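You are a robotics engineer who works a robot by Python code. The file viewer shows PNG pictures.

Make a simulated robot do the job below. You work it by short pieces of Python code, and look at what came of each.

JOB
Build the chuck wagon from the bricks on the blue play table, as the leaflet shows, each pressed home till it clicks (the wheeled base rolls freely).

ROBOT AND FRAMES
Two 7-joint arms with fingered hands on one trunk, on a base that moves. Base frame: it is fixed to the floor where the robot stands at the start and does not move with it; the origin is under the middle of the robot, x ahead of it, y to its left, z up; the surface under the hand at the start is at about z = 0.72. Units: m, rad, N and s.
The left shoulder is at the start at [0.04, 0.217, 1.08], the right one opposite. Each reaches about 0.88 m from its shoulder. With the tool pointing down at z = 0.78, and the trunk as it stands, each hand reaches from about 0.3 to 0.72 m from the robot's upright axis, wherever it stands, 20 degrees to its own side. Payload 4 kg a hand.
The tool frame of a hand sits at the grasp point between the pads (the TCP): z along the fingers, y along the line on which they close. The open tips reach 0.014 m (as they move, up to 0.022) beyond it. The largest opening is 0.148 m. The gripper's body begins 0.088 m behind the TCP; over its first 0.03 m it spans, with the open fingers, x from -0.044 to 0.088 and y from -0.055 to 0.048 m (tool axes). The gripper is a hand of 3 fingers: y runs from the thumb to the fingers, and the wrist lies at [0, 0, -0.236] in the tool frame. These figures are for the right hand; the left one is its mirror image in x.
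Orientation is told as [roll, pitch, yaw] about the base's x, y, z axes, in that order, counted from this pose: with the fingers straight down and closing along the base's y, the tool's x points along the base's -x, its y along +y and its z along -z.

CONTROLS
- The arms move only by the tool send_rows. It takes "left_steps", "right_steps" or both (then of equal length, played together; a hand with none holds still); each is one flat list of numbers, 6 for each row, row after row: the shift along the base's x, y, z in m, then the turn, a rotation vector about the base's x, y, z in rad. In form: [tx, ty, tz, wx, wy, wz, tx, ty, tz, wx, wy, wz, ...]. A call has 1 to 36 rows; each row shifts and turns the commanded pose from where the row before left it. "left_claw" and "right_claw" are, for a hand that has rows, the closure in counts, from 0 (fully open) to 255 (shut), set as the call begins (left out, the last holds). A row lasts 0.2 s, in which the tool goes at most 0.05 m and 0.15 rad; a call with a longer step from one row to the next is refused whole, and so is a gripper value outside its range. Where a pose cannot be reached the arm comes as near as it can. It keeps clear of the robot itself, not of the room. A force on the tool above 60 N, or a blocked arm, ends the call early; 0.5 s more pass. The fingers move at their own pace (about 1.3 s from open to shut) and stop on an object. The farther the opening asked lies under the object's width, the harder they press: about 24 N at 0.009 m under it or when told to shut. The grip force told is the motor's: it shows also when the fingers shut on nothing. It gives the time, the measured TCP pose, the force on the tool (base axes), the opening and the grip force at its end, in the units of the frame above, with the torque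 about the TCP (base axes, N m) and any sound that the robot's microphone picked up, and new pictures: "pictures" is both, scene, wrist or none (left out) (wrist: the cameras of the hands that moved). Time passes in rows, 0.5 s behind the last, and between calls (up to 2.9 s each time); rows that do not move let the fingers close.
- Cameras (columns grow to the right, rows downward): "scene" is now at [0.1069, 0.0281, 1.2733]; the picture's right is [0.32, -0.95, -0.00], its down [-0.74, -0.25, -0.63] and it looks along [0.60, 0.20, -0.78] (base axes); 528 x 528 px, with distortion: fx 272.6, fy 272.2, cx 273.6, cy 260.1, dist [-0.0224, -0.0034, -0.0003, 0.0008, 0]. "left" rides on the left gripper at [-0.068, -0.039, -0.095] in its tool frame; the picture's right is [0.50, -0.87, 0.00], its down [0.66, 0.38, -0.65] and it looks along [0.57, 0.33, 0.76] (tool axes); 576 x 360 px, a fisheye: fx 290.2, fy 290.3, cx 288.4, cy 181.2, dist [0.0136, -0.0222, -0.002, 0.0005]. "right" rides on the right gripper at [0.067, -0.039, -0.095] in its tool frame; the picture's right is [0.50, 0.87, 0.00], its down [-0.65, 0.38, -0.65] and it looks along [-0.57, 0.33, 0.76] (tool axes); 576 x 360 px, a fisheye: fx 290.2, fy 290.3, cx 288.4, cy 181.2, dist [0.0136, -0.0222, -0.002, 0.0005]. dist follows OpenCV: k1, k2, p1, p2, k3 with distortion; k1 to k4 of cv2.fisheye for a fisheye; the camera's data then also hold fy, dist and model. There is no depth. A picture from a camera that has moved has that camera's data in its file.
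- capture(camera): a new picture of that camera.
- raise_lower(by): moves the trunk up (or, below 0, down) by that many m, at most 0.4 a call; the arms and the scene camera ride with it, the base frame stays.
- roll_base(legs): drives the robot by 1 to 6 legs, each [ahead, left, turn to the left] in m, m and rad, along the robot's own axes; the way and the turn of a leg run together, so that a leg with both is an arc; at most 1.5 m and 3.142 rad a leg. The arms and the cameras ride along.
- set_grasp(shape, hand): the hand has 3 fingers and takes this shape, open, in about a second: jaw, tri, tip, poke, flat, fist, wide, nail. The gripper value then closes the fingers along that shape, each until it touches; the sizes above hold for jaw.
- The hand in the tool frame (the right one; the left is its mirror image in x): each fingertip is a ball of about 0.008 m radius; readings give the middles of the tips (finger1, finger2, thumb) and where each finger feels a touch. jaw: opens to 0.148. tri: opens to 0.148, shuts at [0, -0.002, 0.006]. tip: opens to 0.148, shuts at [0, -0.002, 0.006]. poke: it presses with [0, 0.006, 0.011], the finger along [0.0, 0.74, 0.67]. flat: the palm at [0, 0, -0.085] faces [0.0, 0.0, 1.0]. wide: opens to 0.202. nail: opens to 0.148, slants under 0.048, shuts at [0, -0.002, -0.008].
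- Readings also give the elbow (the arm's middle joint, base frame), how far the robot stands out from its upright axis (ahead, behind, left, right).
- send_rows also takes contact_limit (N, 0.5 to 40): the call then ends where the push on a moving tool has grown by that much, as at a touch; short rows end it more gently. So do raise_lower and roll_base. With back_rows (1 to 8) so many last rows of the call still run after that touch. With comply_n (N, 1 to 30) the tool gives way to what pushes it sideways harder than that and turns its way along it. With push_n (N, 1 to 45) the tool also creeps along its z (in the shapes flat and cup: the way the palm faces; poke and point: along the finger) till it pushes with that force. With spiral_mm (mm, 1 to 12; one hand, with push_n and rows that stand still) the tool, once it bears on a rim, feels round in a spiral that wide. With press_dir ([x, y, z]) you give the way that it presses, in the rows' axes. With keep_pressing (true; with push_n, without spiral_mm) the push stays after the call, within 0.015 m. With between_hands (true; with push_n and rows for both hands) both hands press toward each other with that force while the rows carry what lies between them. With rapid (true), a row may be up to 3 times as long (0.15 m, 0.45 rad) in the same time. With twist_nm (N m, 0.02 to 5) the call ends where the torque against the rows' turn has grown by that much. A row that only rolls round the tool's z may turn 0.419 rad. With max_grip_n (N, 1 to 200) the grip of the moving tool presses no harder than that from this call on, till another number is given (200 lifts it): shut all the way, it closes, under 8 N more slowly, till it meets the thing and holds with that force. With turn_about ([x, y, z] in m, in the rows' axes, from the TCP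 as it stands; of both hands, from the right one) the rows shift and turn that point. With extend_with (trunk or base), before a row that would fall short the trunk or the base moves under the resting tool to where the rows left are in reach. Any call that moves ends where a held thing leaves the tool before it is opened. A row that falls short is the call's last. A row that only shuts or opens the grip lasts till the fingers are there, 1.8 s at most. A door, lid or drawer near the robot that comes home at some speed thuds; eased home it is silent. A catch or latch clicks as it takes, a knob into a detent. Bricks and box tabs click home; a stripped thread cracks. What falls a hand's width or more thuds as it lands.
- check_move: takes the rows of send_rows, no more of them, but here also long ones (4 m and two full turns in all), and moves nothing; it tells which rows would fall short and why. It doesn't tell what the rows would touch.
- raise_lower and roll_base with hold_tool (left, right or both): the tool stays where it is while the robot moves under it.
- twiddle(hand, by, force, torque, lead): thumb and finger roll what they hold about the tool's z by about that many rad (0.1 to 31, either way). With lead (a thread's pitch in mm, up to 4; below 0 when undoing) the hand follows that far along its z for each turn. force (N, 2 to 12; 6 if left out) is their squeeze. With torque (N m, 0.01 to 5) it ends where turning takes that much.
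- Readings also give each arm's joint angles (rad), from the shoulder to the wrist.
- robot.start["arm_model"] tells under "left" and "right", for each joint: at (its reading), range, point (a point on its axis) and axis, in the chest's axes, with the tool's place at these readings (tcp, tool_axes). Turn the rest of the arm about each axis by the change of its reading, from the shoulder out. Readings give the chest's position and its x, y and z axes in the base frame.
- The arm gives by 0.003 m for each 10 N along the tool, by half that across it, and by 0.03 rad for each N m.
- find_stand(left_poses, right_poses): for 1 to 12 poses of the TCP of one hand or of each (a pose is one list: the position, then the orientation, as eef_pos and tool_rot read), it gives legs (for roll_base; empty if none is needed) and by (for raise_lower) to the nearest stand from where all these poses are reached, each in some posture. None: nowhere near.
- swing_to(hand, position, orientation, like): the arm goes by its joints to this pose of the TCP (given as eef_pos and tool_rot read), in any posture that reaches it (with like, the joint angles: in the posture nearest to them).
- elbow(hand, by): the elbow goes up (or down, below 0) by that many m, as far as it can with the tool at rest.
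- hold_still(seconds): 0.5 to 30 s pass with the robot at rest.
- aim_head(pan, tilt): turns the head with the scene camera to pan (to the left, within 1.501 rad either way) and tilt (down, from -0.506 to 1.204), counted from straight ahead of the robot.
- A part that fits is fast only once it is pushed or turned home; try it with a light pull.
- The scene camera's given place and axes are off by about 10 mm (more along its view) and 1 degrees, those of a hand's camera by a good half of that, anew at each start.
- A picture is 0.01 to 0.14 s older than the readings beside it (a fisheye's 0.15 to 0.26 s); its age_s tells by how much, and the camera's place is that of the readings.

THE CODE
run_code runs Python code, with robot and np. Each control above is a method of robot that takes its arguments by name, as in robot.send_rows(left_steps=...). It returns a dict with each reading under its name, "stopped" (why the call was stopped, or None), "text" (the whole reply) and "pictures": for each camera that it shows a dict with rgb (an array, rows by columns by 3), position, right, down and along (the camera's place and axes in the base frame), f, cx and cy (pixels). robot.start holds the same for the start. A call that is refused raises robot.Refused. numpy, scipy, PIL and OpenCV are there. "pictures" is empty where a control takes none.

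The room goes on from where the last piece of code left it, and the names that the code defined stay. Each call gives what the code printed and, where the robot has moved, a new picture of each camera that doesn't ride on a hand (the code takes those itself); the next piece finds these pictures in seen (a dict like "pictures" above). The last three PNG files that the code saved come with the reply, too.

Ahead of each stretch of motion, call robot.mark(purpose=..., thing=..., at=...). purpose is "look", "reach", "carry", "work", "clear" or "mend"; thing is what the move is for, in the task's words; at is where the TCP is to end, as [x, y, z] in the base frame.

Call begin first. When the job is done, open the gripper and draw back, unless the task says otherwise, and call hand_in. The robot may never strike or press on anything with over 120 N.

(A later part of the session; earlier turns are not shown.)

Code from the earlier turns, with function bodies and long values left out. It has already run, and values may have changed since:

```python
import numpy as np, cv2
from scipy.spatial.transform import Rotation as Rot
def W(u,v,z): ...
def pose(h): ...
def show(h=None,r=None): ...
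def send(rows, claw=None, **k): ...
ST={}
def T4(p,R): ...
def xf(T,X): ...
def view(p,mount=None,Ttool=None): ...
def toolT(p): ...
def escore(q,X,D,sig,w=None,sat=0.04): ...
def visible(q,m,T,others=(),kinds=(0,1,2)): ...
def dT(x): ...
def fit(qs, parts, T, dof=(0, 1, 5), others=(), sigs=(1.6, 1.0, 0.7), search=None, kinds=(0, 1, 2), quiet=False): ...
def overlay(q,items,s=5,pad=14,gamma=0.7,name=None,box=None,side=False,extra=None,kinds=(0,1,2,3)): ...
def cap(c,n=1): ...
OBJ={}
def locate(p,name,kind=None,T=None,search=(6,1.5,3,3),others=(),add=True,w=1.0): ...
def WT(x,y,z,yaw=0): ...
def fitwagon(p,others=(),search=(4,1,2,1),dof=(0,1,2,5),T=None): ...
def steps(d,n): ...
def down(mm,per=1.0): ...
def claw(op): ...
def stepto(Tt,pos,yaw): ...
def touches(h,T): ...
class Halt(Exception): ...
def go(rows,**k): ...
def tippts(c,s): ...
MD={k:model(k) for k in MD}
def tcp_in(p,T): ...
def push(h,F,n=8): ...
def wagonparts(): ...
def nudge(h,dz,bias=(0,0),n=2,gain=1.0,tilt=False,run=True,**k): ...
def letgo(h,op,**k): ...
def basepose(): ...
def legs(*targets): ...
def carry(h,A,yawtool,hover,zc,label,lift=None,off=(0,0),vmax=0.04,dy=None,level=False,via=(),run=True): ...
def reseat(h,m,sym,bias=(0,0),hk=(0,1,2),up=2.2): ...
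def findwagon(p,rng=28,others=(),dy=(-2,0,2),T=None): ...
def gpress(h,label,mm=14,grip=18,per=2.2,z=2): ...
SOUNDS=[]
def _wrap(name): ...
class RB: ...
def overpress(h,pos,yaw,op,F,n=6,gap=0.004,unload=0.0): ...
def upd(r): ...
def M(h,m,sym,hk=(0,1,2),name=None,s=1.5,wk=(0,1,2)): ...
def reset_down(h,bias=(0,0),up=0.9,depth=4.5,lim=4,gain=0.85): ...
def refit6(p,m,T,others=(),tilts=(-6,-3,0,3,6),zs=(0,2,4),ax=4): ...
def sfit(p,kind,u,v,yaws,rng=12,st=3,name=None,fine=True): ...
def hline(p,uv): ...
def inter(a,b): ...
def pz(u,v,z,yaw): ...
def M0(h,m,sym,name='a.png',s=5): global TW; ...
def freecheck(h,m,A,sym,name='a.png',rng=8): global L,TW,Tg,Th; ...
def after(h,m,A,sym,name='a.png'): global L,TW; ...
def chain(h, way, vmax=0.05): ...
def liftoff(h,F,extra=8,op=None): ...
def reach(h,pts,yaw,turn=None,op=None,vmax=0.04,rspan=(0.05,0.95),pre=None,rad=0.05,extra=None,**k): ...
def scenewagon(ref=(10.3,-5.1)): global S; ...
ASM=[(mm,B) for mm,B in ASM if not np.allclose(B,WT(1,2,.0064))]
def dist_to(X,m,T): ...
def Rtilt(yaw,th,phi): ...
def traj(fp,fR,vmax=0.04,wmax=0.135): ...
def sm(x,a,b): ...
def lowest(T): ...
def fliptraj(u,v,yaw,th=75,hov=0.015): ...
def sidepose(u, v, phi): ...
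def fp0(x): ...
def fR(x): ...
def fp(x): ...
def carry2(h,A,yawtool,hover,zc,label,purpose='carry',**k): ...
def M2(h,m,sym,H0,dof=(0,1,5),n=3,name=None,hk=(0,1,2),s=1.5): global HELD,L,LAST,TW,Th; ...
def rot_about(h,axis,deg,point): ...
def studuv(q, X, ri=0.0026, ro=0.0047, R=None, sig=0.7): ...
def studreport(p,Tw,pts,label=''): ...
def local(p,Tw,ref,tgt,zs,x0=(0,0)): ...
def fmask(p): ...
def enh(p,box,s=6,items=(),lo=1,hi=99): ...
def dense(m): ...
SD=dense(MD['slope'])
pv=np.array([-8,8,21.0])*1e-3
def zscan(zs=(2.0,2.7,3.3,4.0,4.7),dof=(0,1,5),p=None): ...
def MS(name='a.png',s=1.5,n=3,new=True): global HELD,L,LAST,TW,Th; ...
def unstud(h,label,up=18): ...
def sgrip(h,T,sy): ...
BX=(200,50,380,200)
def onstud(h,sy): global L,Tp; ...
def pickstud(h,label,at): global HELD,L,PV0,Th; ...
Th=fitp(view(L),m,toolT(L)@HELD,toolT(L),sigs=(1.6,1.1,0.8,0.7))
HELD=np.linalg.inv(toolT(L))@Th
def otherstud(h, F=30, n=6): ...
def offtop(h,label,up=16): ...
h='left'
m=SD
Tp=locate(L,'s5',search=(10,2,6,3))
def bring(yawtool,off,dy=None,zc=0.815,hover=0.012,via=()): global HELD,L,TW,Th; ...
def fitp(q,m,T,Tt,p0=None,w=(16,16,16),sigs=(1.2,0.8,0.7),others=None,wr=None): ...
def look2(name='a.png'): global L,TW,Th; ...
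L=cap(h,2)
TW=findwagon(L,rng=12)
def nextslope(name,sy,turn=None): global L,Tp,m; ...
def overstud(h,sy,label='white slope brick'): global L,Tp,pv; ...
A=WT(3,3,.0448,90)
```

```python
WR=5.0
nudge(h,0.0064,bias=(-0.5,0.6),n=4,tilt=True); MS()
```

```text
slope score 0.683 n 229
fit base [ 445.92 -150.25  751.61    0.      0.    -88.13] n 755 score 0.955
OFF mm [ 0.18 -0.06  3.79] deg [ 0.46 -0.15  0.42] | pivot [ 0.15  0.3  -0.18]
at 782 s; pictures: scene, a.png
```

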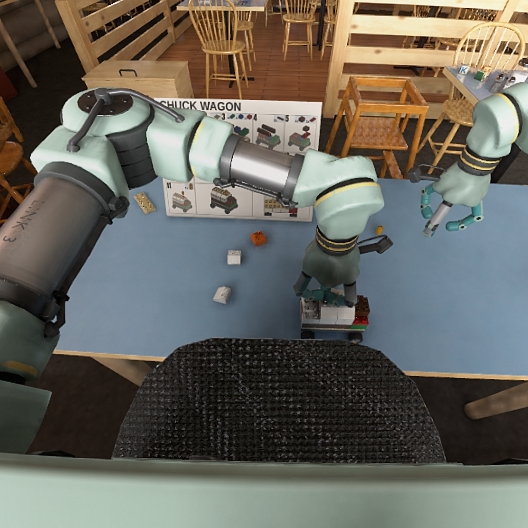

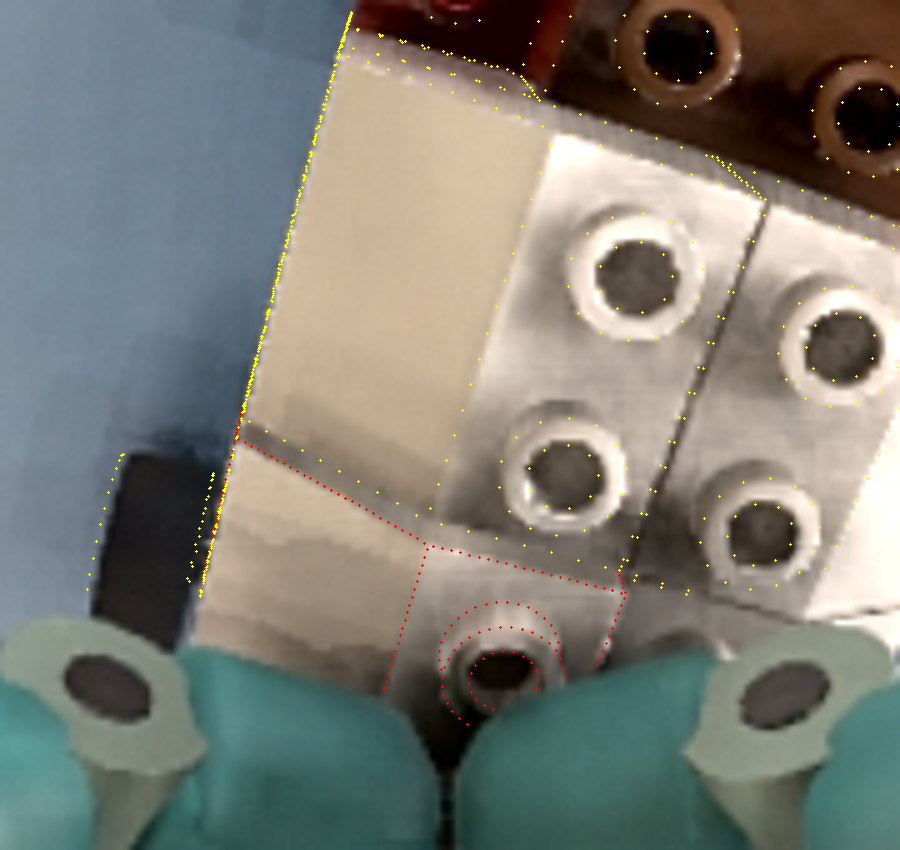

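```python
r=send({h:down(5,0.75)},contact_limit=3.5); show(h,r); MS()
if np.abs(LAST['off'][:2]).max()<1.0:
    robot.mark(purpose='work',thing='white slope brick',at=(pose(h)[0]-[0,0,0.005]).tolist())
    r=push(h,25,6); look2()
```

```text
STOPPED stopped in row 6 (left hand): the force on the tool changed by as much as was asked; the commanded pose now lies on the row's line, as far along as the tool got
left uvz [ 0.4517 -0.1248  0.8199] rpy [ -2.75  -1.03 -41.64] F [0.2, 0.6, 1.2] T [-0.02, -0.02, 0.02] open 0.0036 grip 14.1 j [1.658, 0.024, -1.735, 1.841, -2.002, 1.602, -1.023]
    tips [[-0.0091, 0.0055, -0.0076], [0.0078, 0.0056, -0.0086], [-0.0002, -0.0099, -0.0077]] {'left_touch': [[-0.0046, 0.0022, -0.0014], [0.0026, 0.0032, -0.0017], [-0.0001, -0.005, -0.0019]]}
t 783.9 stopped stopped in row 6 (left hand): the force on the tool changed by as much as was asked; the commanded pose now lies on the row's line, as far along as the tool got
slope score 0.791 n 200
fit base [ 445.99 -151.06  752.      0.      0.    -88.2 ] n 650 score 0.953
OFF mm [-0.74 -0.05  2.36] deg [ 1.4  -0.63  0.01] | pivot [ 0.16  0.27 -0.24]
left uvz [ 0.4519 -0.1284  0.8152] rpy [ -2.69  -1.49 -41.59] F [-1.2, -1.0, 23.4] T [-0.01, -0.04, 0.02] open 0.0069 grip 14.4 j [1.649, 0.023, -1.74, 1.834, -2.011, 1.592, -1.021]
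    tips [[-0.0087, 0.0049, -0.0093], [0.0089, 0.0052, -0.0082], [-0.0001, -0.0101, -0.0102]] {'left_touch': [[-0.0039, 0.0033, -0.0026], [0.0026, 0.0028, -0.0039], [-0.0006, -0.0045, -0.0034]]}
t 785.3 stopped None
HEARD None
fit base [ 445.68 -154.61  750.85    0.      0.    -88.  ] n 538 score 0.935
off [-0.46  0.07 -0.01] [ 0.62 -6.3   0.33] score 0.74 tcp over seat [-8.2 10.1 19.5]
   tip [ 1.9  4.5 29.4] touch [-2.9  7.  23. ]
   tip [-10.6  16.9  29.4] touch [-7.9 11.1 24.7]
   tip [-14.7  -0.4  30.5] touch [-10.6   3.6  23.8]
at 785 s; pictures: scene, a.png
```

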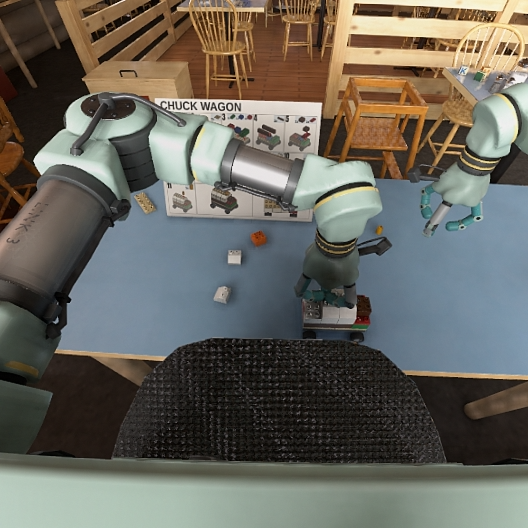

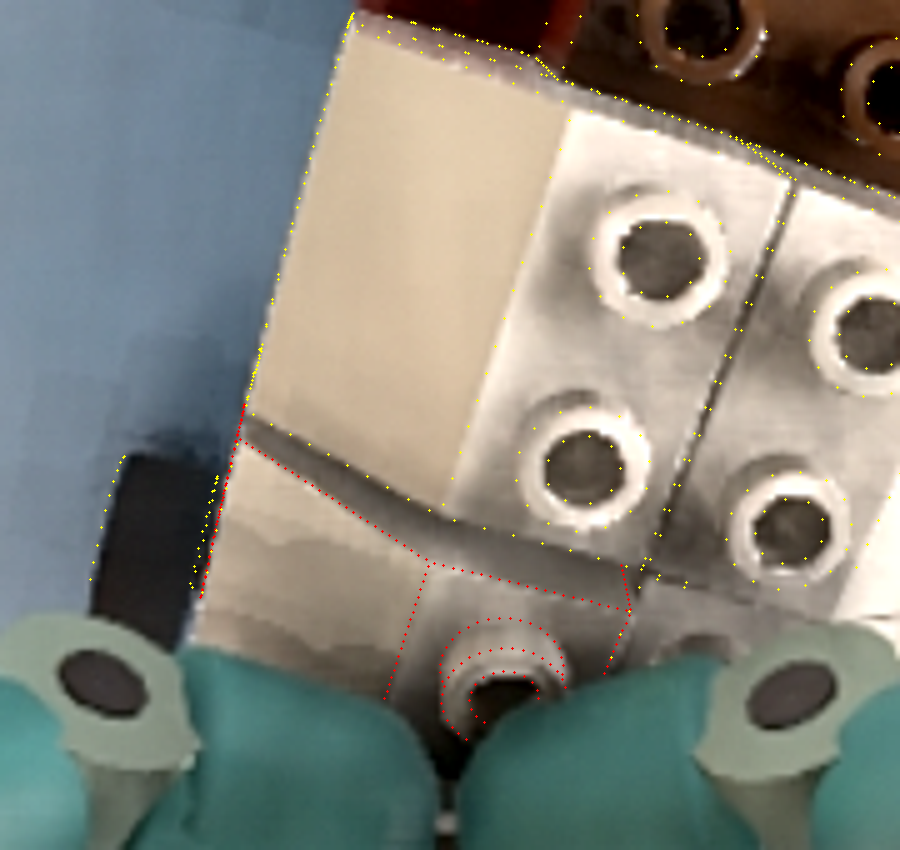

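```python
def tiltedT():
    P=T4([0,np.sign(pv[1])*0.0158,0],np.eye(3)); return TW@A@P@dT([0,0,0,-6*np.sign(pv[1]),0,0])@np.linalg.inv(P)
def otherstud(h):
    global L,TW,Th
    spot=[-0.0074,-pv[1]*0.95,0.0232]; robot.mark(purpose='work',thing='white slope brick',at=xf(tiltedT(),spot).tolist())
    r=send({h:np.zeros((4,6))},push_n=2); show(h,r); F0=ST[h+'_wrist_force'][2]
    if F0>7: raise Halt('loaded')
    r=go({h:np.r_[[[0,0,(0.35*max(F0,0)+0.5)*1e-3,0,0,0]],down(-8.8,3)]},claw={h:claw(0.009)},max_grip_n=14); show(h,r)
    if any(t is not None for t in (ST.get(h+'_touch') or [])): raise Halt('touch')
    look2(); Tt=toolT(L); d=np.r_[xf(tiltedT(),spot)+[0,0,0.003]-Tt[:3,3],0,0,0]; d[2]=max(d[2],0); print('step',d[:3]*1000)
    r=go({h:steps(d,3)},claw={h:255},max_grip_n=14); show(h,r)
    L=cap(h,2); TW=fitwagon(L,others=[(m,tiltedT())],search=(3,1,1,1)); Th=tiltedT(); t=tcp_in(L,Th); print('tcp',t.round(2)); enh(L,(200,0,380,170),5,[(m,Th)]+wagonparts()).save('b.png')
    return t-np.array(spot)*1000
e=otherstud(h); print(e)
```

```text
left uvz [ 0.4512 -0.126   0.8174] rpy [ -2.75  -1.09 -41.64] F [-0.8, 0.0, 2.2] T [0.03, 0.0, -0.02] open 0.005 grip 13.6 j [1.655, 0.023, -1.74, 1.838, -2.004, 1.595, -1.021]
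    tips [[-0.0087, 0.0049, -0.0093], [0.0086, 0.0048, -0.0083], [-0.0002, -0.0088, -0.0087]] {'left_touch': [[-0.0034, 0.0026, -0.0015], [0.0039, 0.0034, -0.0023], [-0.0002, -0.0039, -0.0017]]}
t 786.3 stopped None
left uvz [ 0.4522 -0.1253  0.8267] rpy [ -2.75  -0.92 -41.53] F [-0.3, -0.1, 0.1] T [0.0, 0.03, -0.02] open 0.0097 grip 0.1 j [1.672, 0.026, -1.728, 1.841, -1.988, 1.606, -1.026]
    tips [[-0.0115, 0.0061, -0.0093], [0.0099, 0.007, -0.0076], [0.0002, -0.0131, -0.0098]] {}
t 787.7 stopped None
fit base [ 446.08 -152.45  752.2     0.      0.    -88.14] n 832 score 1.008
off [-0.2   0.    1.23] [ 1.16 -5.91  0.14] score 0.80 tcp over seat [-8.5 10.3 29.1]
step [  5.4284 -14.3541   0.    ]
left uvz [ 0.4541 -0.1411  0.8256] rpy [ -2.75  -0.92 -41.53] F [1.2, -0.1, 0.2] T [0.01, 0.0, -0.02] open 0.0 grip 14.0 j [1.672, -0.016, -1.726, 1.792, -1.979, 1.607, -1.035]
    tips [[-0.0057, 0.0022, -0.0077], [0.0058, 0.0044, -0.0079], [0.0002, -0.0058, -0.0081]] {}
t 788.9 stopped None
fit base [ 446.26 -152.79  751.23    0.      0.    -88.14] n 869 score 0.946
tcp [-7.21 -8.14 27.28]
[ 0.1874 -0.5429  4.0753]
at 789 s; pictures: scene, a.png, b.png
```

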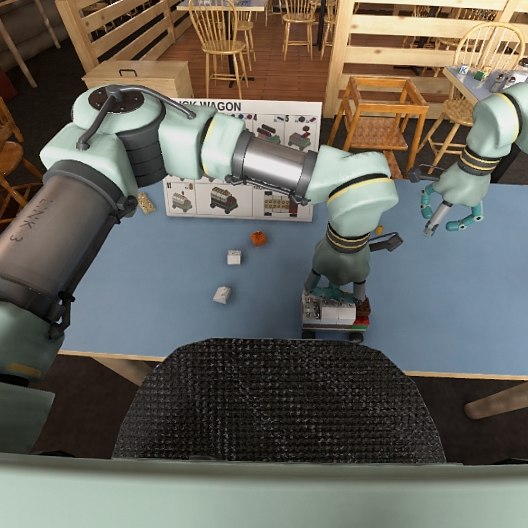

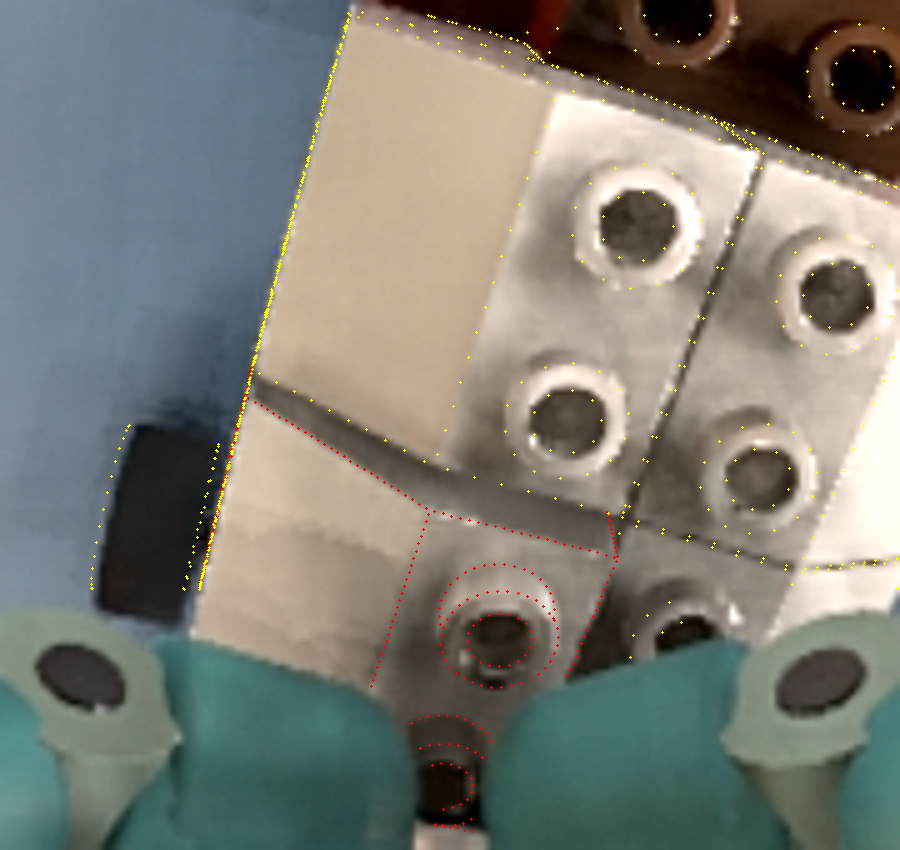

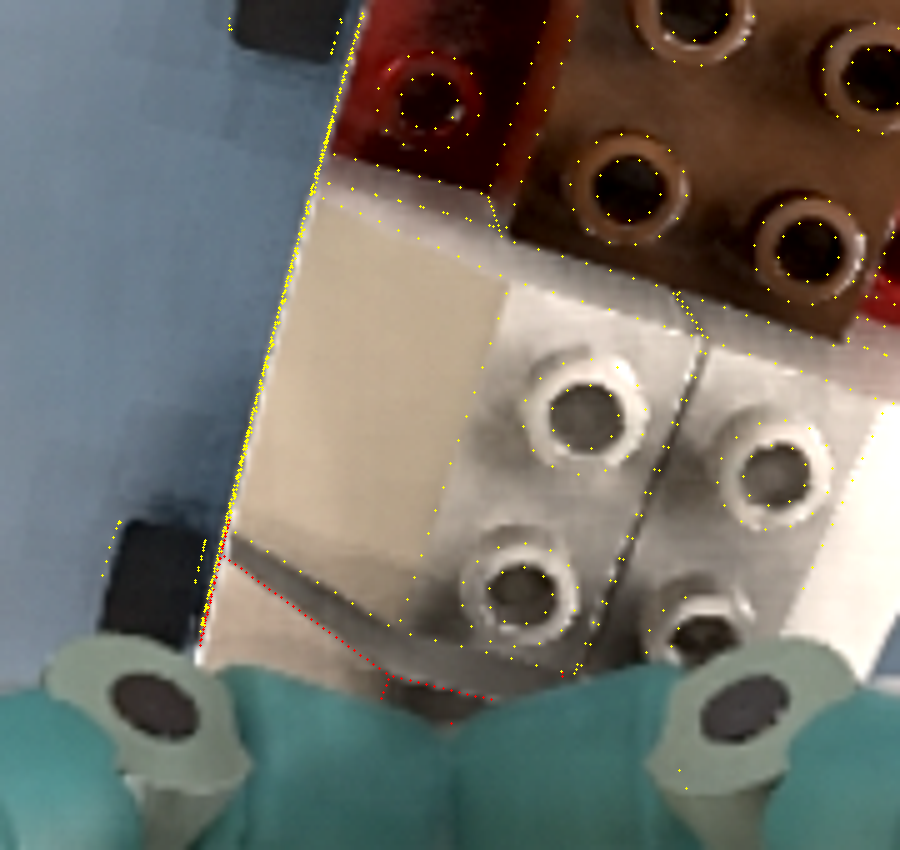

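```python
r=push(h,30,8)
L=cap(h,2); TW=fitwagon(L,others=[(m,TW@A)],search=(3,1,1,1)); print(tcp_in(L,TW@A).round(1)); touches(h,np.linalg.inv(toolT(L))@TW@A); enh(L,(200,0,380,170),5,[(m,TW@A)]+wagonparts()).save('a.png')
```

```text
## heard click
left uvz [ 0.4542 -0.1432  0.8179] rpy [ -2.64  -1.38 -41.53] F [-1.1, -0.7, 31.0] T [0.12, 0.09, -0.01] open 0.0 grip 13.7 j [1.655, -0.023, -1.738, 1.78, -1.993, 1.592, -1.03]
    tips [[-0.0059, 0.0029, -0.0103], [0.0057, 0.0046, -0.0088], [0.0007, -0.0056, -0.01]] {'heard': 'click'}
t 790.8 stopped None
HEARD click
fit base [ 446.23 -152.53  750.9     0.      0.    -88.38] n 843 score 0.886
[-7.6 -7.7 21.4]
at 791 s; pictures: scene, a.png
```

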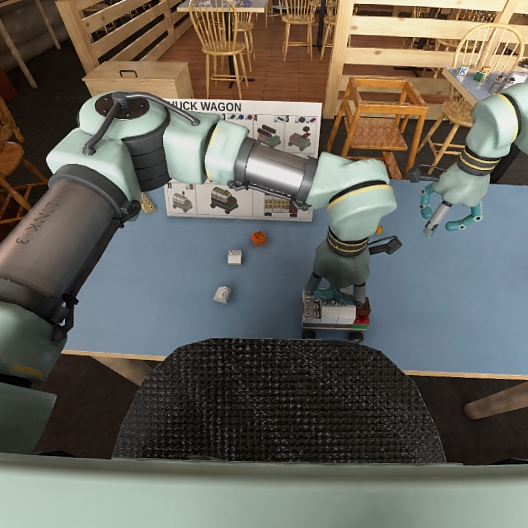

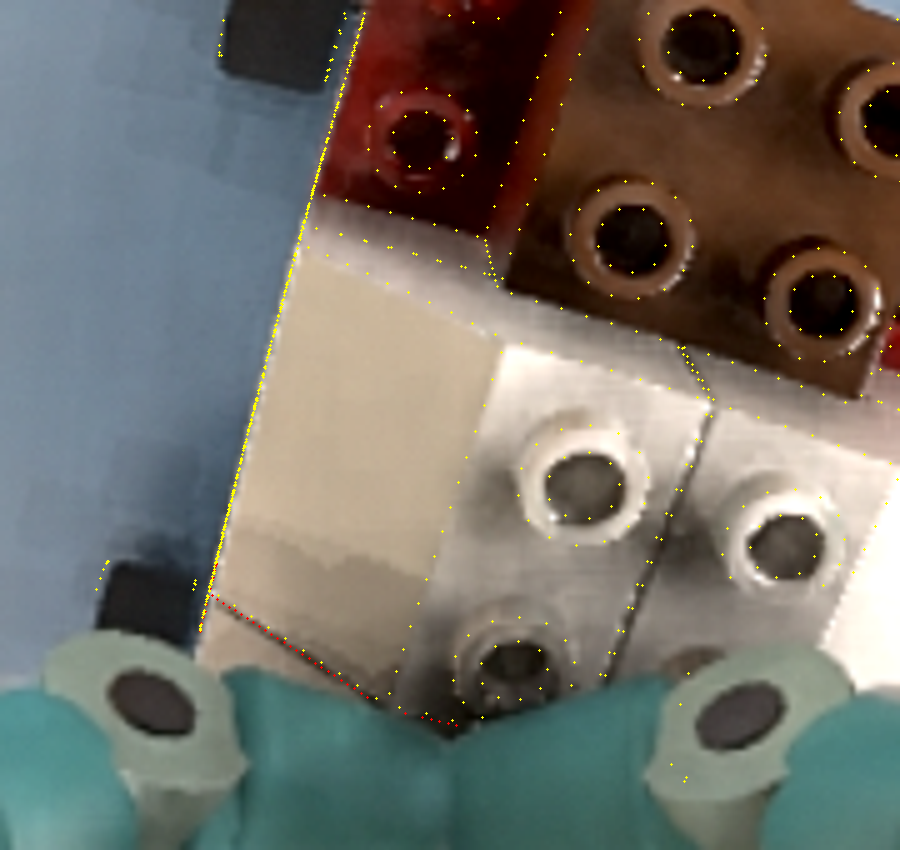

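```python
ASM.append((MD['slope'],A))
offtop(h,'white slope brick',16)
L=cap(h,2); TW=findwagon(L,rng=12); print(SOUNDS[-2:]); overlay(view(L),wagonparts(),s=2,name='b.png')
nextslope('s2',-8)
```

```text
left uvz [ 0.4534 -0.142   0.8204] rpy [ -2.75  -1.03 -41.53] F [0.1, 0.2, 2.4] T [-0.04, 0.02, -0.04] open 0.0 grip 13.7 j [1.662, -0.019, -1.738, 1.789, -1.986, 1.595, -1.028]
    tips [[-0.0065, 0.003, -0.0094], [0.0054, 0.0041, -0.0076], [0.0, -0.0061, -0.008]] {}
t 792.0 stopped None
left uvz [ 0.4537 -0.1421  0.8347] rpy [ -2.75  -1.03 -41.53] F [-0.8, -1.1, 0.3] T [-0.02, 0.02, 0.01] open 0.0 grip 13.3 j [1.689, -0.016, -1.719, 1.792, -1.962, 1.611, -1.038]
    tips [[-0.0065, 0.003, -0.0094], [0.0054, 0.0041, -0.0076], [0.0, -0.0061, -0.008]] {}
t 793.7 stopped None
fit base [ 446.01 -151.74  752.56    0.      0.    -88.28] n 954 score 0.928
[(766.5, 'click'), (790.8, 'click')]
turn -30 rows 9
{'left': 'every row is in reach'}
left uvz [0.6067 0.0879 0.7929] rpy [ -0.29   0.06 -71.55] F [-0.1, -0.1, -0.3] T [0.0, 0.02, 0.01] open 0.023 grip 0.0 j [1.71, 0.41, -1.953, 1.546, -1.857, 1.482, -2.211]
    tips [[-0.0172, 0.01, -0.0081], [0.0175, 0.0098, -0.0087], [0.0001, -0.019, -0.0072]] {}
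t 795.9 stopped None
327 s2 [ 601.18   82.65  717.02    0.      0.   -176.36] (np.float64(0.95), 527)
at 796 s; pictures: scene, b.png, a.png
```

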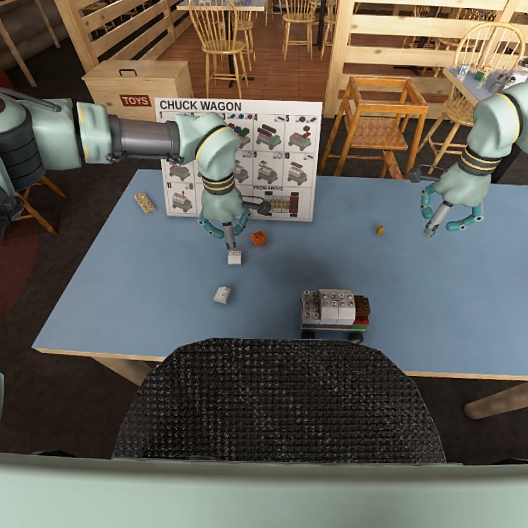

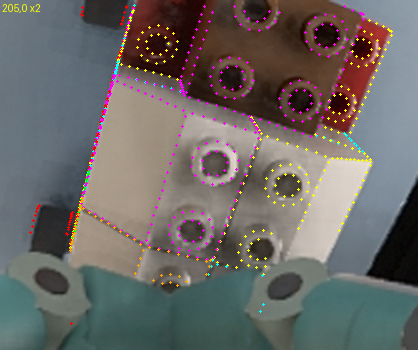

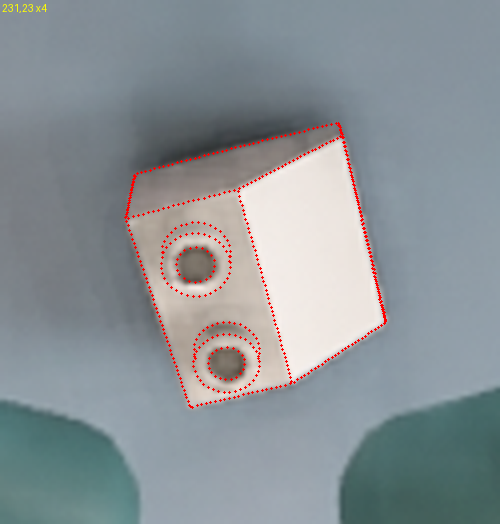

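```python
A=WT(1,1,.0448,-90)
if overstud(h,-8) and onstud(h,-8): pickstud(h,'white slope brick',xf(TW@A,pv))
```

```text
left uvz [0.6099 0.0918 0.7486] rpy [  0.29   0.06 -71.44] F [0.2, -0.5, 0.6] T [0.02, 0.02, -0.03] open 0.0079 grip 0.0 j [1.63, 0.405, -1.976, 1.524, -1.906, 1.41, -2.176]
    tips [[-0.0106, 0.0061, -0.0079], [0.0105, 0.0061, -0.0085], [-0.0001, -0.0125, -0.0076]] {}
t 797.4 stopped None
fit slope [ 601.18   80.22  718.89    0.      0.   -176.22] n 345 score 0.780
tcp [ -9.18 -10.45  29.57]
STOPPED stopped in row 13 (left hand): the force on the tool changed by as much as was asked; the commanded pose now lies on the row's line, as far along as the tool got
left uvz [0.6081 0.0879 0.7382] rpy [  0.34   0.17 -70.92] F [0.1, 0.0, 0.5] T [0.04, -0.01, 0.03] open 0.0101 grip 0.0 j [1.611, 0.394, -1.977, 1.513, -1.913, 1.398, -2.159]
    tips [[-0.0106, 0.0061, -0.0079], [0.0105, 0.0061, -0.0085], [-0.0004, -0.0127, -0.0084]] {'left_touch': [None, [0.0062, 0.0043, -0.0004], None]}
t 800.5 stopped stopped in row 13 (left hand): the force on the tool changed by as much as was asked; the commanded pose now lies on the row's line, as far along as the tool got
fit slope [ 600.67   79.22  718.91    0.      0.   -176.31] n 254 score 0.829
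tcp [-8.23 -7.43 19.4 ]
   tip [-16.9   1.2  27.3] touch None
   tip [-11.3 -19.1  28. ] touch [-10.7 -14.5  19.8]
   tip [ 3.9 -3.6 27.7] touch None
left uvz [0.6076 0.0884 0.7398] rpy [  0.4    0.06 -70.92] F [-1.0, 0.5, 2.3] T [0.0, -0.01, -0.02] open 0.0044 grip 5.0 j [1.613, 0.394, -1.977, 1.513, -1.913, 1.398, -2.159]
    tips [[-0.0082, 0.0046, -0.0078], [0.0085, 0.0043, -0.0083], [0.0, -0.0102, -0.0078]] {'left_touch': [[-0.0044, 0.0025, -0.0019], [0.0038, 0.0016, -0.0021], [0.0005, -0.0046, -0.0031]]}
t 801.2 stopped None
fit slope [ 600.81   79.53  719.14    0.      0.   -176.02] n 240 score 0.815
pivot on the table [ 0.56  0.23 -0.65]
   tip [-14.5  -0.7  28.2] touch [-11.5  -3.8  22.3]
   tip [ -9.8 -16.7  28.7] touch [ -8.5 -11.5  22.5]
   tip [ 2.  -4.7 28.1] touch [-3.3 -6.7 23.4]
left uvz [0.6076 0.0891 0.756 ] rpy [  0.34   0.06 -70.92] F [-0.2, 0.1, -0.5] T [-0.03, -0.01, 0.0] open 0.0043 grip 12.5 j [1.644, 0.403, -1.972, 1.531, -1.899, 1.422, -2.168]
    tips [[-0.0089, 0.0049, -0.0095], [0.0085, 0.0043, -0.0083], [0.0, -0.0102, -0.0078]] {'left_touch': [[-0.0038, 0.0019, -0.0012], [0.0043, 0.0024, -0.0012], [0.0004, -0.0051, -0.0012]]}
t 802.5 stopped None
fit slope [ 601.47   80.47  734.38   -0.5     1.21 -175.29] n 244 score 0.876
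pivot [ 0.54 -0.05 -0.32]
   tip [-15.3  -0.1  30.1] touch [-11.   -4.3  21.9]
   tip [-10.4 -16.8  28.9] touch [ -9.5 -12.3  21.8]
   tip [ 1.6 -5.  28.7] touch [-3.2 -6.6 22. ]
at 802 s; pictures: scene, a.png, b.png
```

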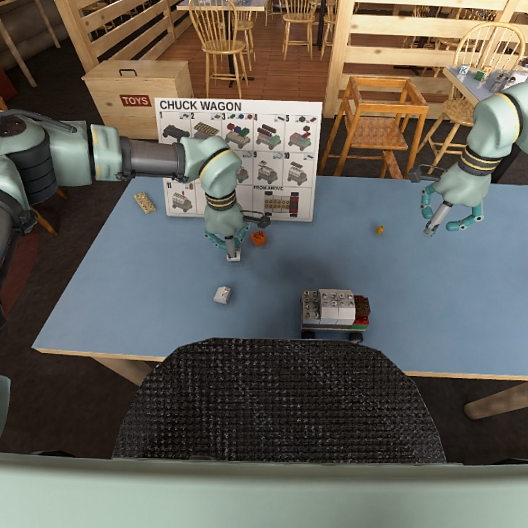

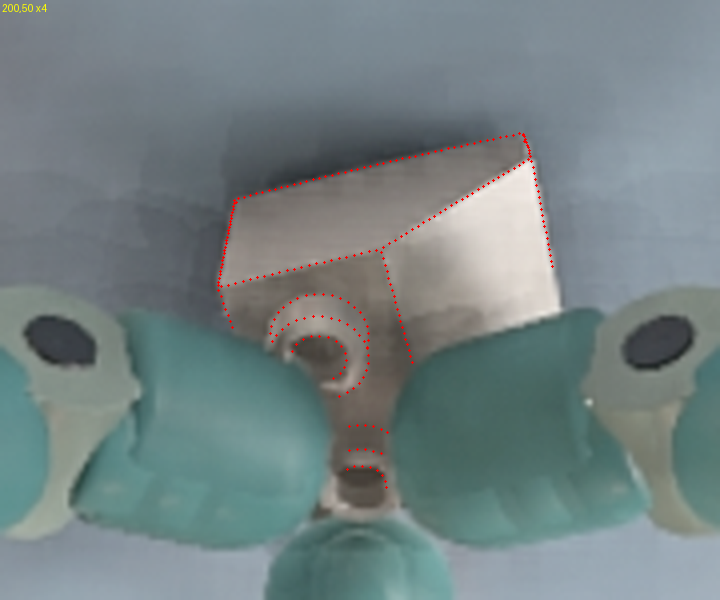

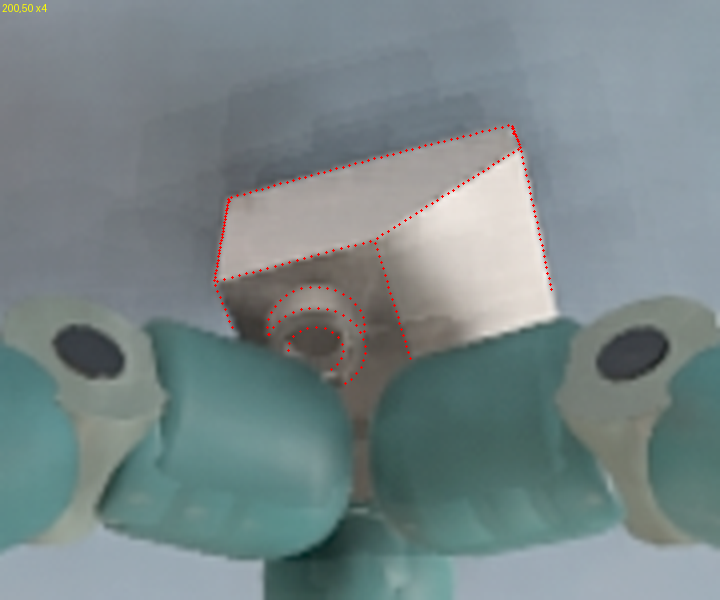

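```python
WR=2.0
bring(-73,(-6,0),zc=0.814)
```

```text
tool yaw -70.9418511032125 -> -73.93938533270959 11 rows; tilt [-0.8  1.   0. ]
{'left': 'every row is in reach'}
left uvz [ 0.4353 -0.0896  0.8293] rpy [ -1.38  -0.46 -74.07] F [0.0, -0.4, -0.5] T [0.01, 0.01, 0.0] open 0.004 grip 13.8 j [1.751, 0.084, -1.799, 1.967, -1.918, 1.532, -1.515]
    tips [[-0.0089, 0.0049, -0.0095], [0.0085, 0.0043, -0.0083], [0.0, -0.0102, -0.0078]] {'left_touch': [[-0.004, 0.0017, -0.0011], [0.0041, 0.0021, -0.0024], [-0.0007, -0.0051, -0.0005]]}
t 805.4 stopped None
slope score 0.681 n 246
fit base [ 445.84 -151.53  751.72    0.      0.    -87.91] n 411 score 0.755
slope score 0.682 n 246
fit base [ 445.84 -151.53  751.72    0.      0.    -87.91] n 411 score 0.755
OFF mm [-5.64  0.6  11.27] deg [ 1.66 -0.1  -0.12] | pivot [ 0.49 -0.21 -0.2 ]
at 805 s; pictures: scene, a.png
```

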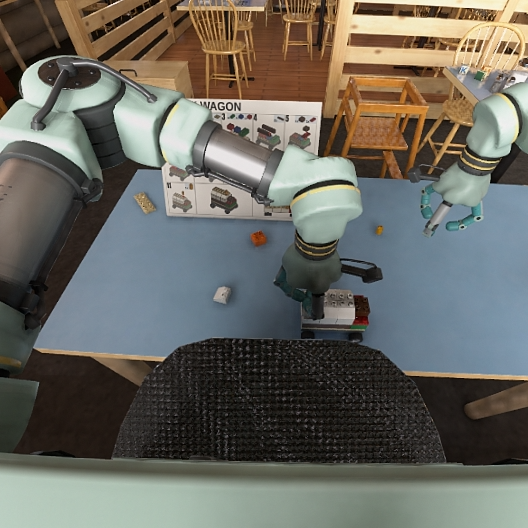

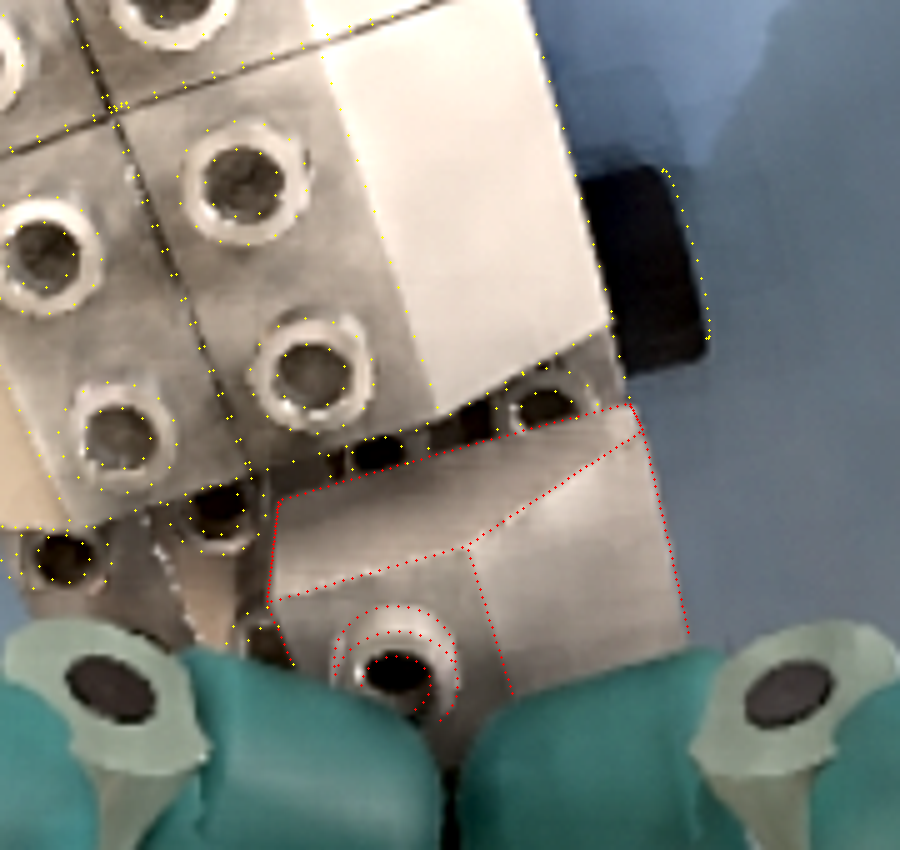

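```python
WR=5.0
LAST['Th']=LAST['Th']@T4(pv,np.eye(3))@dT([0,0,0,0,-0.7,0])@T4(-pv,np.eye(3))
nudge(h,0.0064,bias=(-0.2,0),n=3,tilt=True); MS()
```

```text
slope score 0.601 n 198
fit base [ 445.83 -150.96  751.08    0.      0.    -87.94] n 378 score 0.783
OFF mm [-0.8  -0.03  6.72] deg [ 0.33  0.88 -0.25] | pivot [ 0.43 -0.11 -0.23]
at 806 s; pictures: scene, a.png
```

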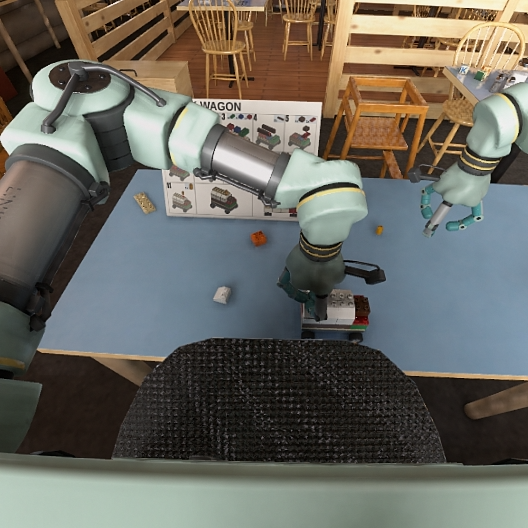

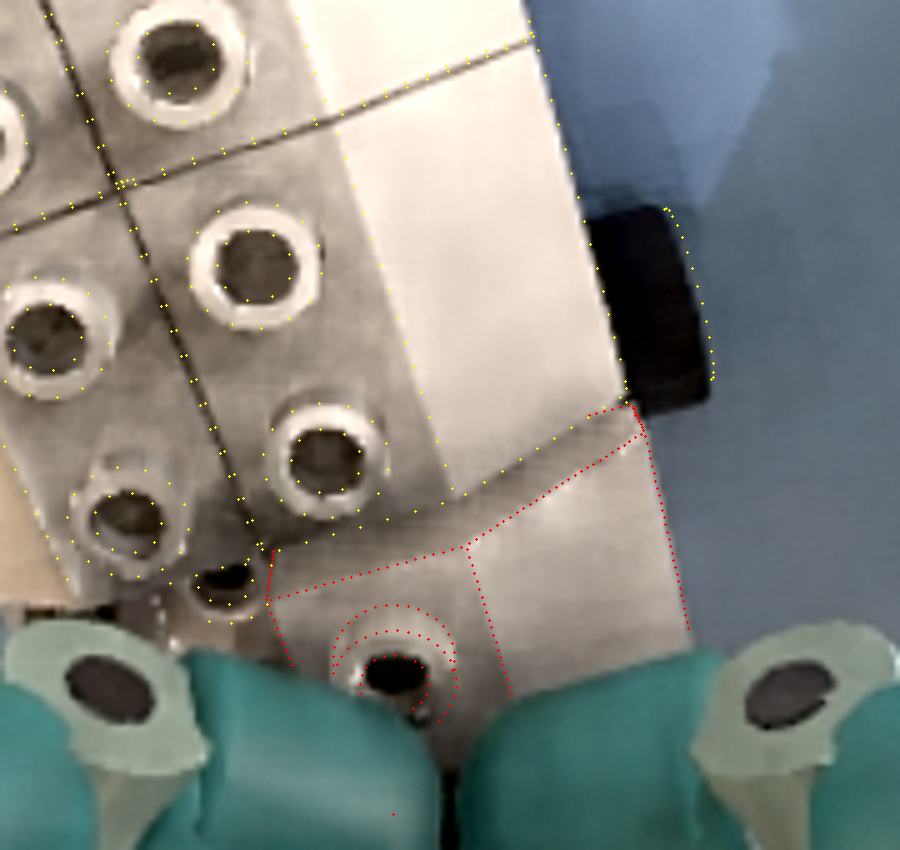

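```python
d=TW[:3,:3]@np.array([0.65,0.03,0])*1e-3
r=send({h:np.r_[[np.r_[d+[0,0,-0.0004],0,0,0]],down(6.8,0.7)]},contact_limit=3.0); show(h,r); MS(); touches(h,HELD); print(tcp_in(L,TW@A).round(2))
```

```text
STOPPED stopped in row 10 (left hand): the force on the tool changed by as much as was asked; the commanded pose now lies on the row's line, as far along as the tool got
left uvz [ 0.4356 -0.0946  0.8205] rpy [ -1.89   0.23 -74.07] F [1.3, 0.0, 1.0] T [0.0, 0.04, 0.03] open 0.0042 grip 14.3 j [1.733, 0.059, -1.813, 1.934, -1.918, 1.529, -1.524]
    tips [[-0.0089, 0.0049, -0.0095], [0.0085, 0.0043, -0.0083], [-0.0006, -0.0097, -0.0089]] {'left_touch': [[-0.0036, 0.0015, -0.0006], [0.0044, 0.0015, -0.0019], [0.001, -0.0053, -0.0011]]}
t 808.9 stopped stopped in row 10 (left hand): the force on the tool changed by as much as was asked; the commanded pose now lies on the row's line, as far along as the tool got
slope score 0.674 n 175
fit base [ 445.9  -152.1   751.37    0.      0.    -87.86] n 369 score 0.766
OFF mm [-1.05  0.24  2.61] deg [-0.79  0.11  0.06] | pivot [ 0.6  -0.11 -0.42]
   tip [-15.3  -0.   30. ] touch [-10.6  -4.3  21.2]
   tip [-10.6 -16.8  28.8] touch [ -8.7 -12.1  22.4]
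   tip [ 0.9 -4.6 29.7] touch [-2.9 -7.2 21.8]
[-8.75 -8.46 23.08]
at 809 s; pictures: scene, a.png
```

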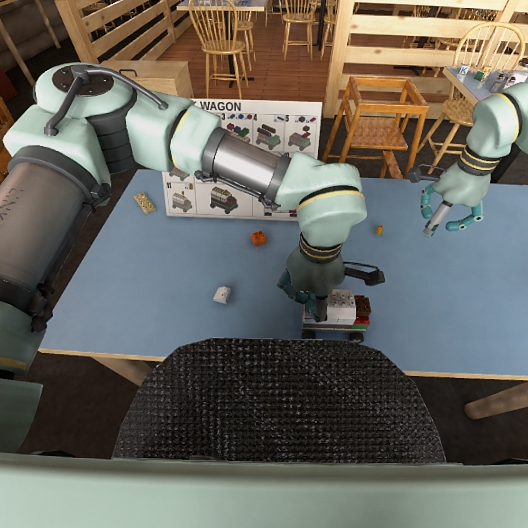

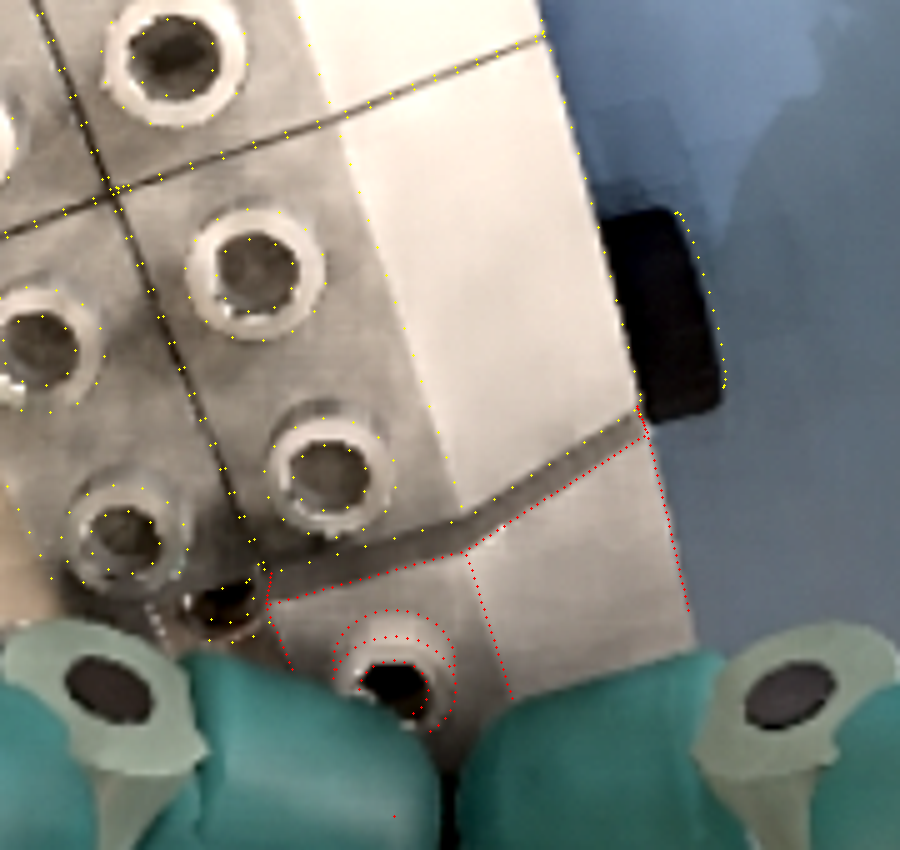

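```python
robot.mark(purpose='work',thing='white slope brick',at=xf(TW@A,[-0.004,0,0.022]).tolist())
r=go({h:np.r_[[[0,0,0.0006,0,0,0]],down(-8.0,3)]},claw={h:claw(0.011)},max_grip_n=14); show(h,r)
look2()
REF=[(x,y,.068) for x in (2.5,3.5) for y in (1.5,2.5)]; print(local(L,TW,REF,[(1.5,1.5,.068)],(2,2.5,3,3.5,4)).round(2))
```

```text
left uvz [ 0.4356 -0.0951  0.8278] rpy [ -1.89   0.23 -74.07] F [0.3, -0.2, 1.0] T [0.03, 0.0, 0.02] open 0.0109 grip 0.0 j [1.747, 0.063, -1.803, 1.937, -1.904, 1.538, -1.532]
    tips [[-0.0112, 0.0069, -0.0069], [0.012, 0.0067, -0.0072], [-0.0002, -0.0135, -0.0071]] {}
t 810.5 stopped None
fit base [ 445.34 -152.99  752.55    0.      0.    -87.44] n 403 score 0.748
off [0.87 0.66 3.98] [-0.52 -3.23 -1.02] score 0.76 tcp over seat [-9.1 -9.1 29.5]
[[-1.31  0.95  2.    0.8 ]
 [-1.04  0.87  2.5   0.8 ]
 [-0.76  0.78  3.    0.81]
 [-0.49  0.71  3.5   0.81]
 [-0.2   0.63  4.    0.82]]
at 811 s; pictures: scene, a.png
```

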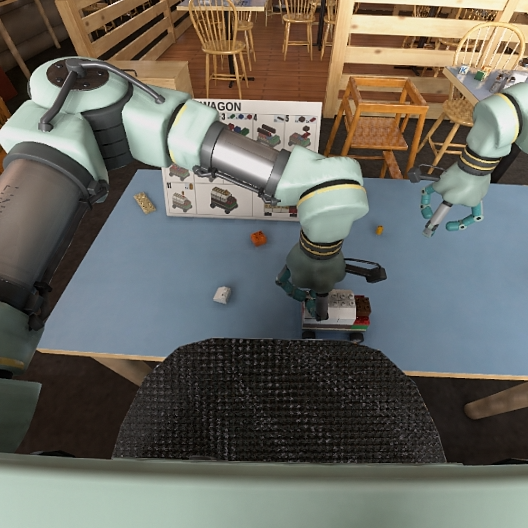

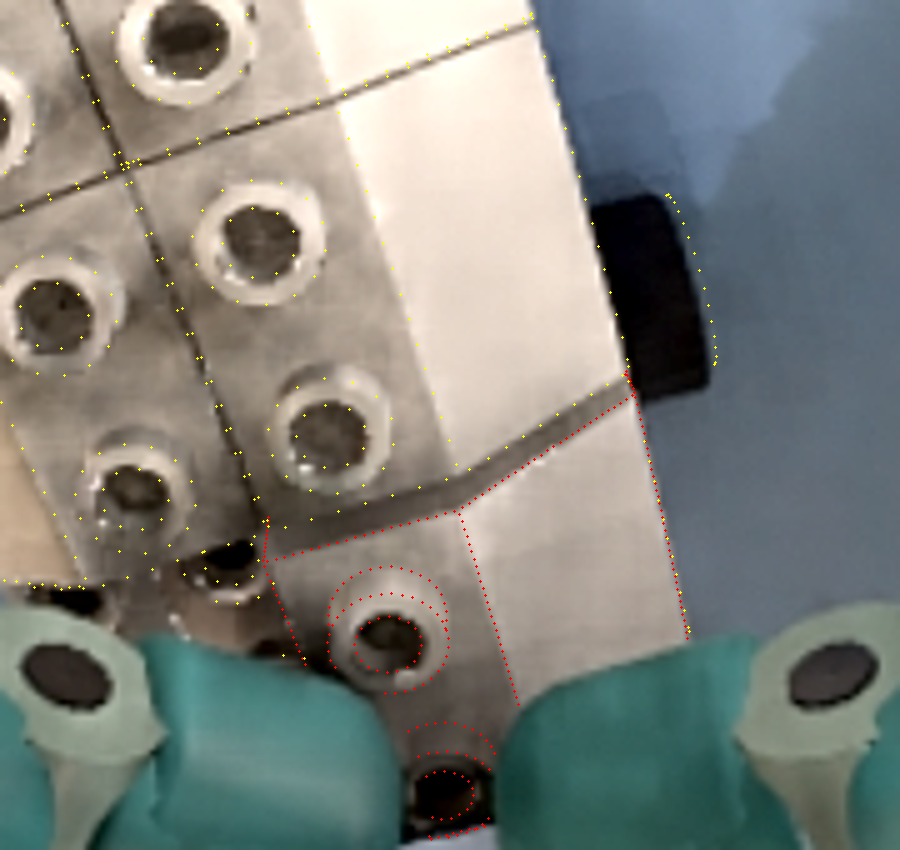

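```python
for i,(mm,B_) in enumerate(ASM):
    if mm['kind']=='slope': ASM[i]=(SD,B_)
L=cap(h,6); q=view(L); o=[(m,TW@A@dT([0,0,3,0,0,0]))]
SL=[(mm,B_) for mm,B_ in ASM if mm['kind']=='slope']
t=fit(q,SL,TW,dof=(0,1,2,5),sigs=(0.9,0.7),others=o); t6=fit(q,SL,t,dof=range(6),sigs=(0.8,0.7),others=o)
def freescan(Tw,zs=(2.4,3.0,3.5,4.0)):
    oo=[(mm,Tw@B_) for mm,B_ in ASM if mm['kind']=='slope']
    for dof in ((0,1,5),(0,1,3,4,5)):
        for z in zs:
            t=fit(q,m,Tw@dT([0,0,z,0,0,0])@A,dof=dof,search=(1,0.5,1,1),sigs=(1.0,0.8,0.7),quiet=True,others=oo,kinds=(0,1,2)); ok=visible(q,m,t,oo); s=escore(q,xf(t,m['X'][ok]),m['D'][ok]@t[:3,:3].T,0.7)/ok.sum()
            E=np.linalg.inv(Tw)@t; print(z,((E[:3,3]-A[:3,3])*1000).round(2),np.degrees(Rot.from_matrix(E[:3,:3]@A[:3,:3].T).as_rotvec()).round(2),'%.3f'%s,ok.sum())
freescan(t)
TW=t; enh(L,(235,60,350,175),8,[(m,TW@dT([0,0,3,0,0,0])@A)]+wagonparts()).save('a.png')
```

```text
fit slope [ 445.41 -152.95  752.43    0.      0.    -87.44] n 1154 score 0.700
fit slope [ 446.1  -152.97  752.35    0.69   -0.06  -87.59] n 1150 score 0.711
2.4 [-1.2  0.8  2.4] [ 0.    0.   -0.87] 0.710 277
3.0 [-0.89  0.76  3.  ] [ 0.    0.   -0.97] 0.725 276
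3.5 [-0.63  0.74  3.5 ] [ 0.   0.  -1.1] 0.724 276
4.0 [-0.33  0.73  4.  ] [ 0.    0.   -1.16] 0.716 276
2.4 [-0.54  0.31  2.4 ] [-1.9  -2.03 -0.46] 0.765 278
3.0 [-0.1  0.4  3. ] [-1.48 -2.29 -0.64] 0.765 278
3.5 [0.27 0.47 3.49] [-1.15 -2.51 -0.76] 0.766 276
4.0 [0.77 0.58 3.99] [-0.59 -3.05 -1.  ] 0.765 276
at 811 s; pictures: a.png
```

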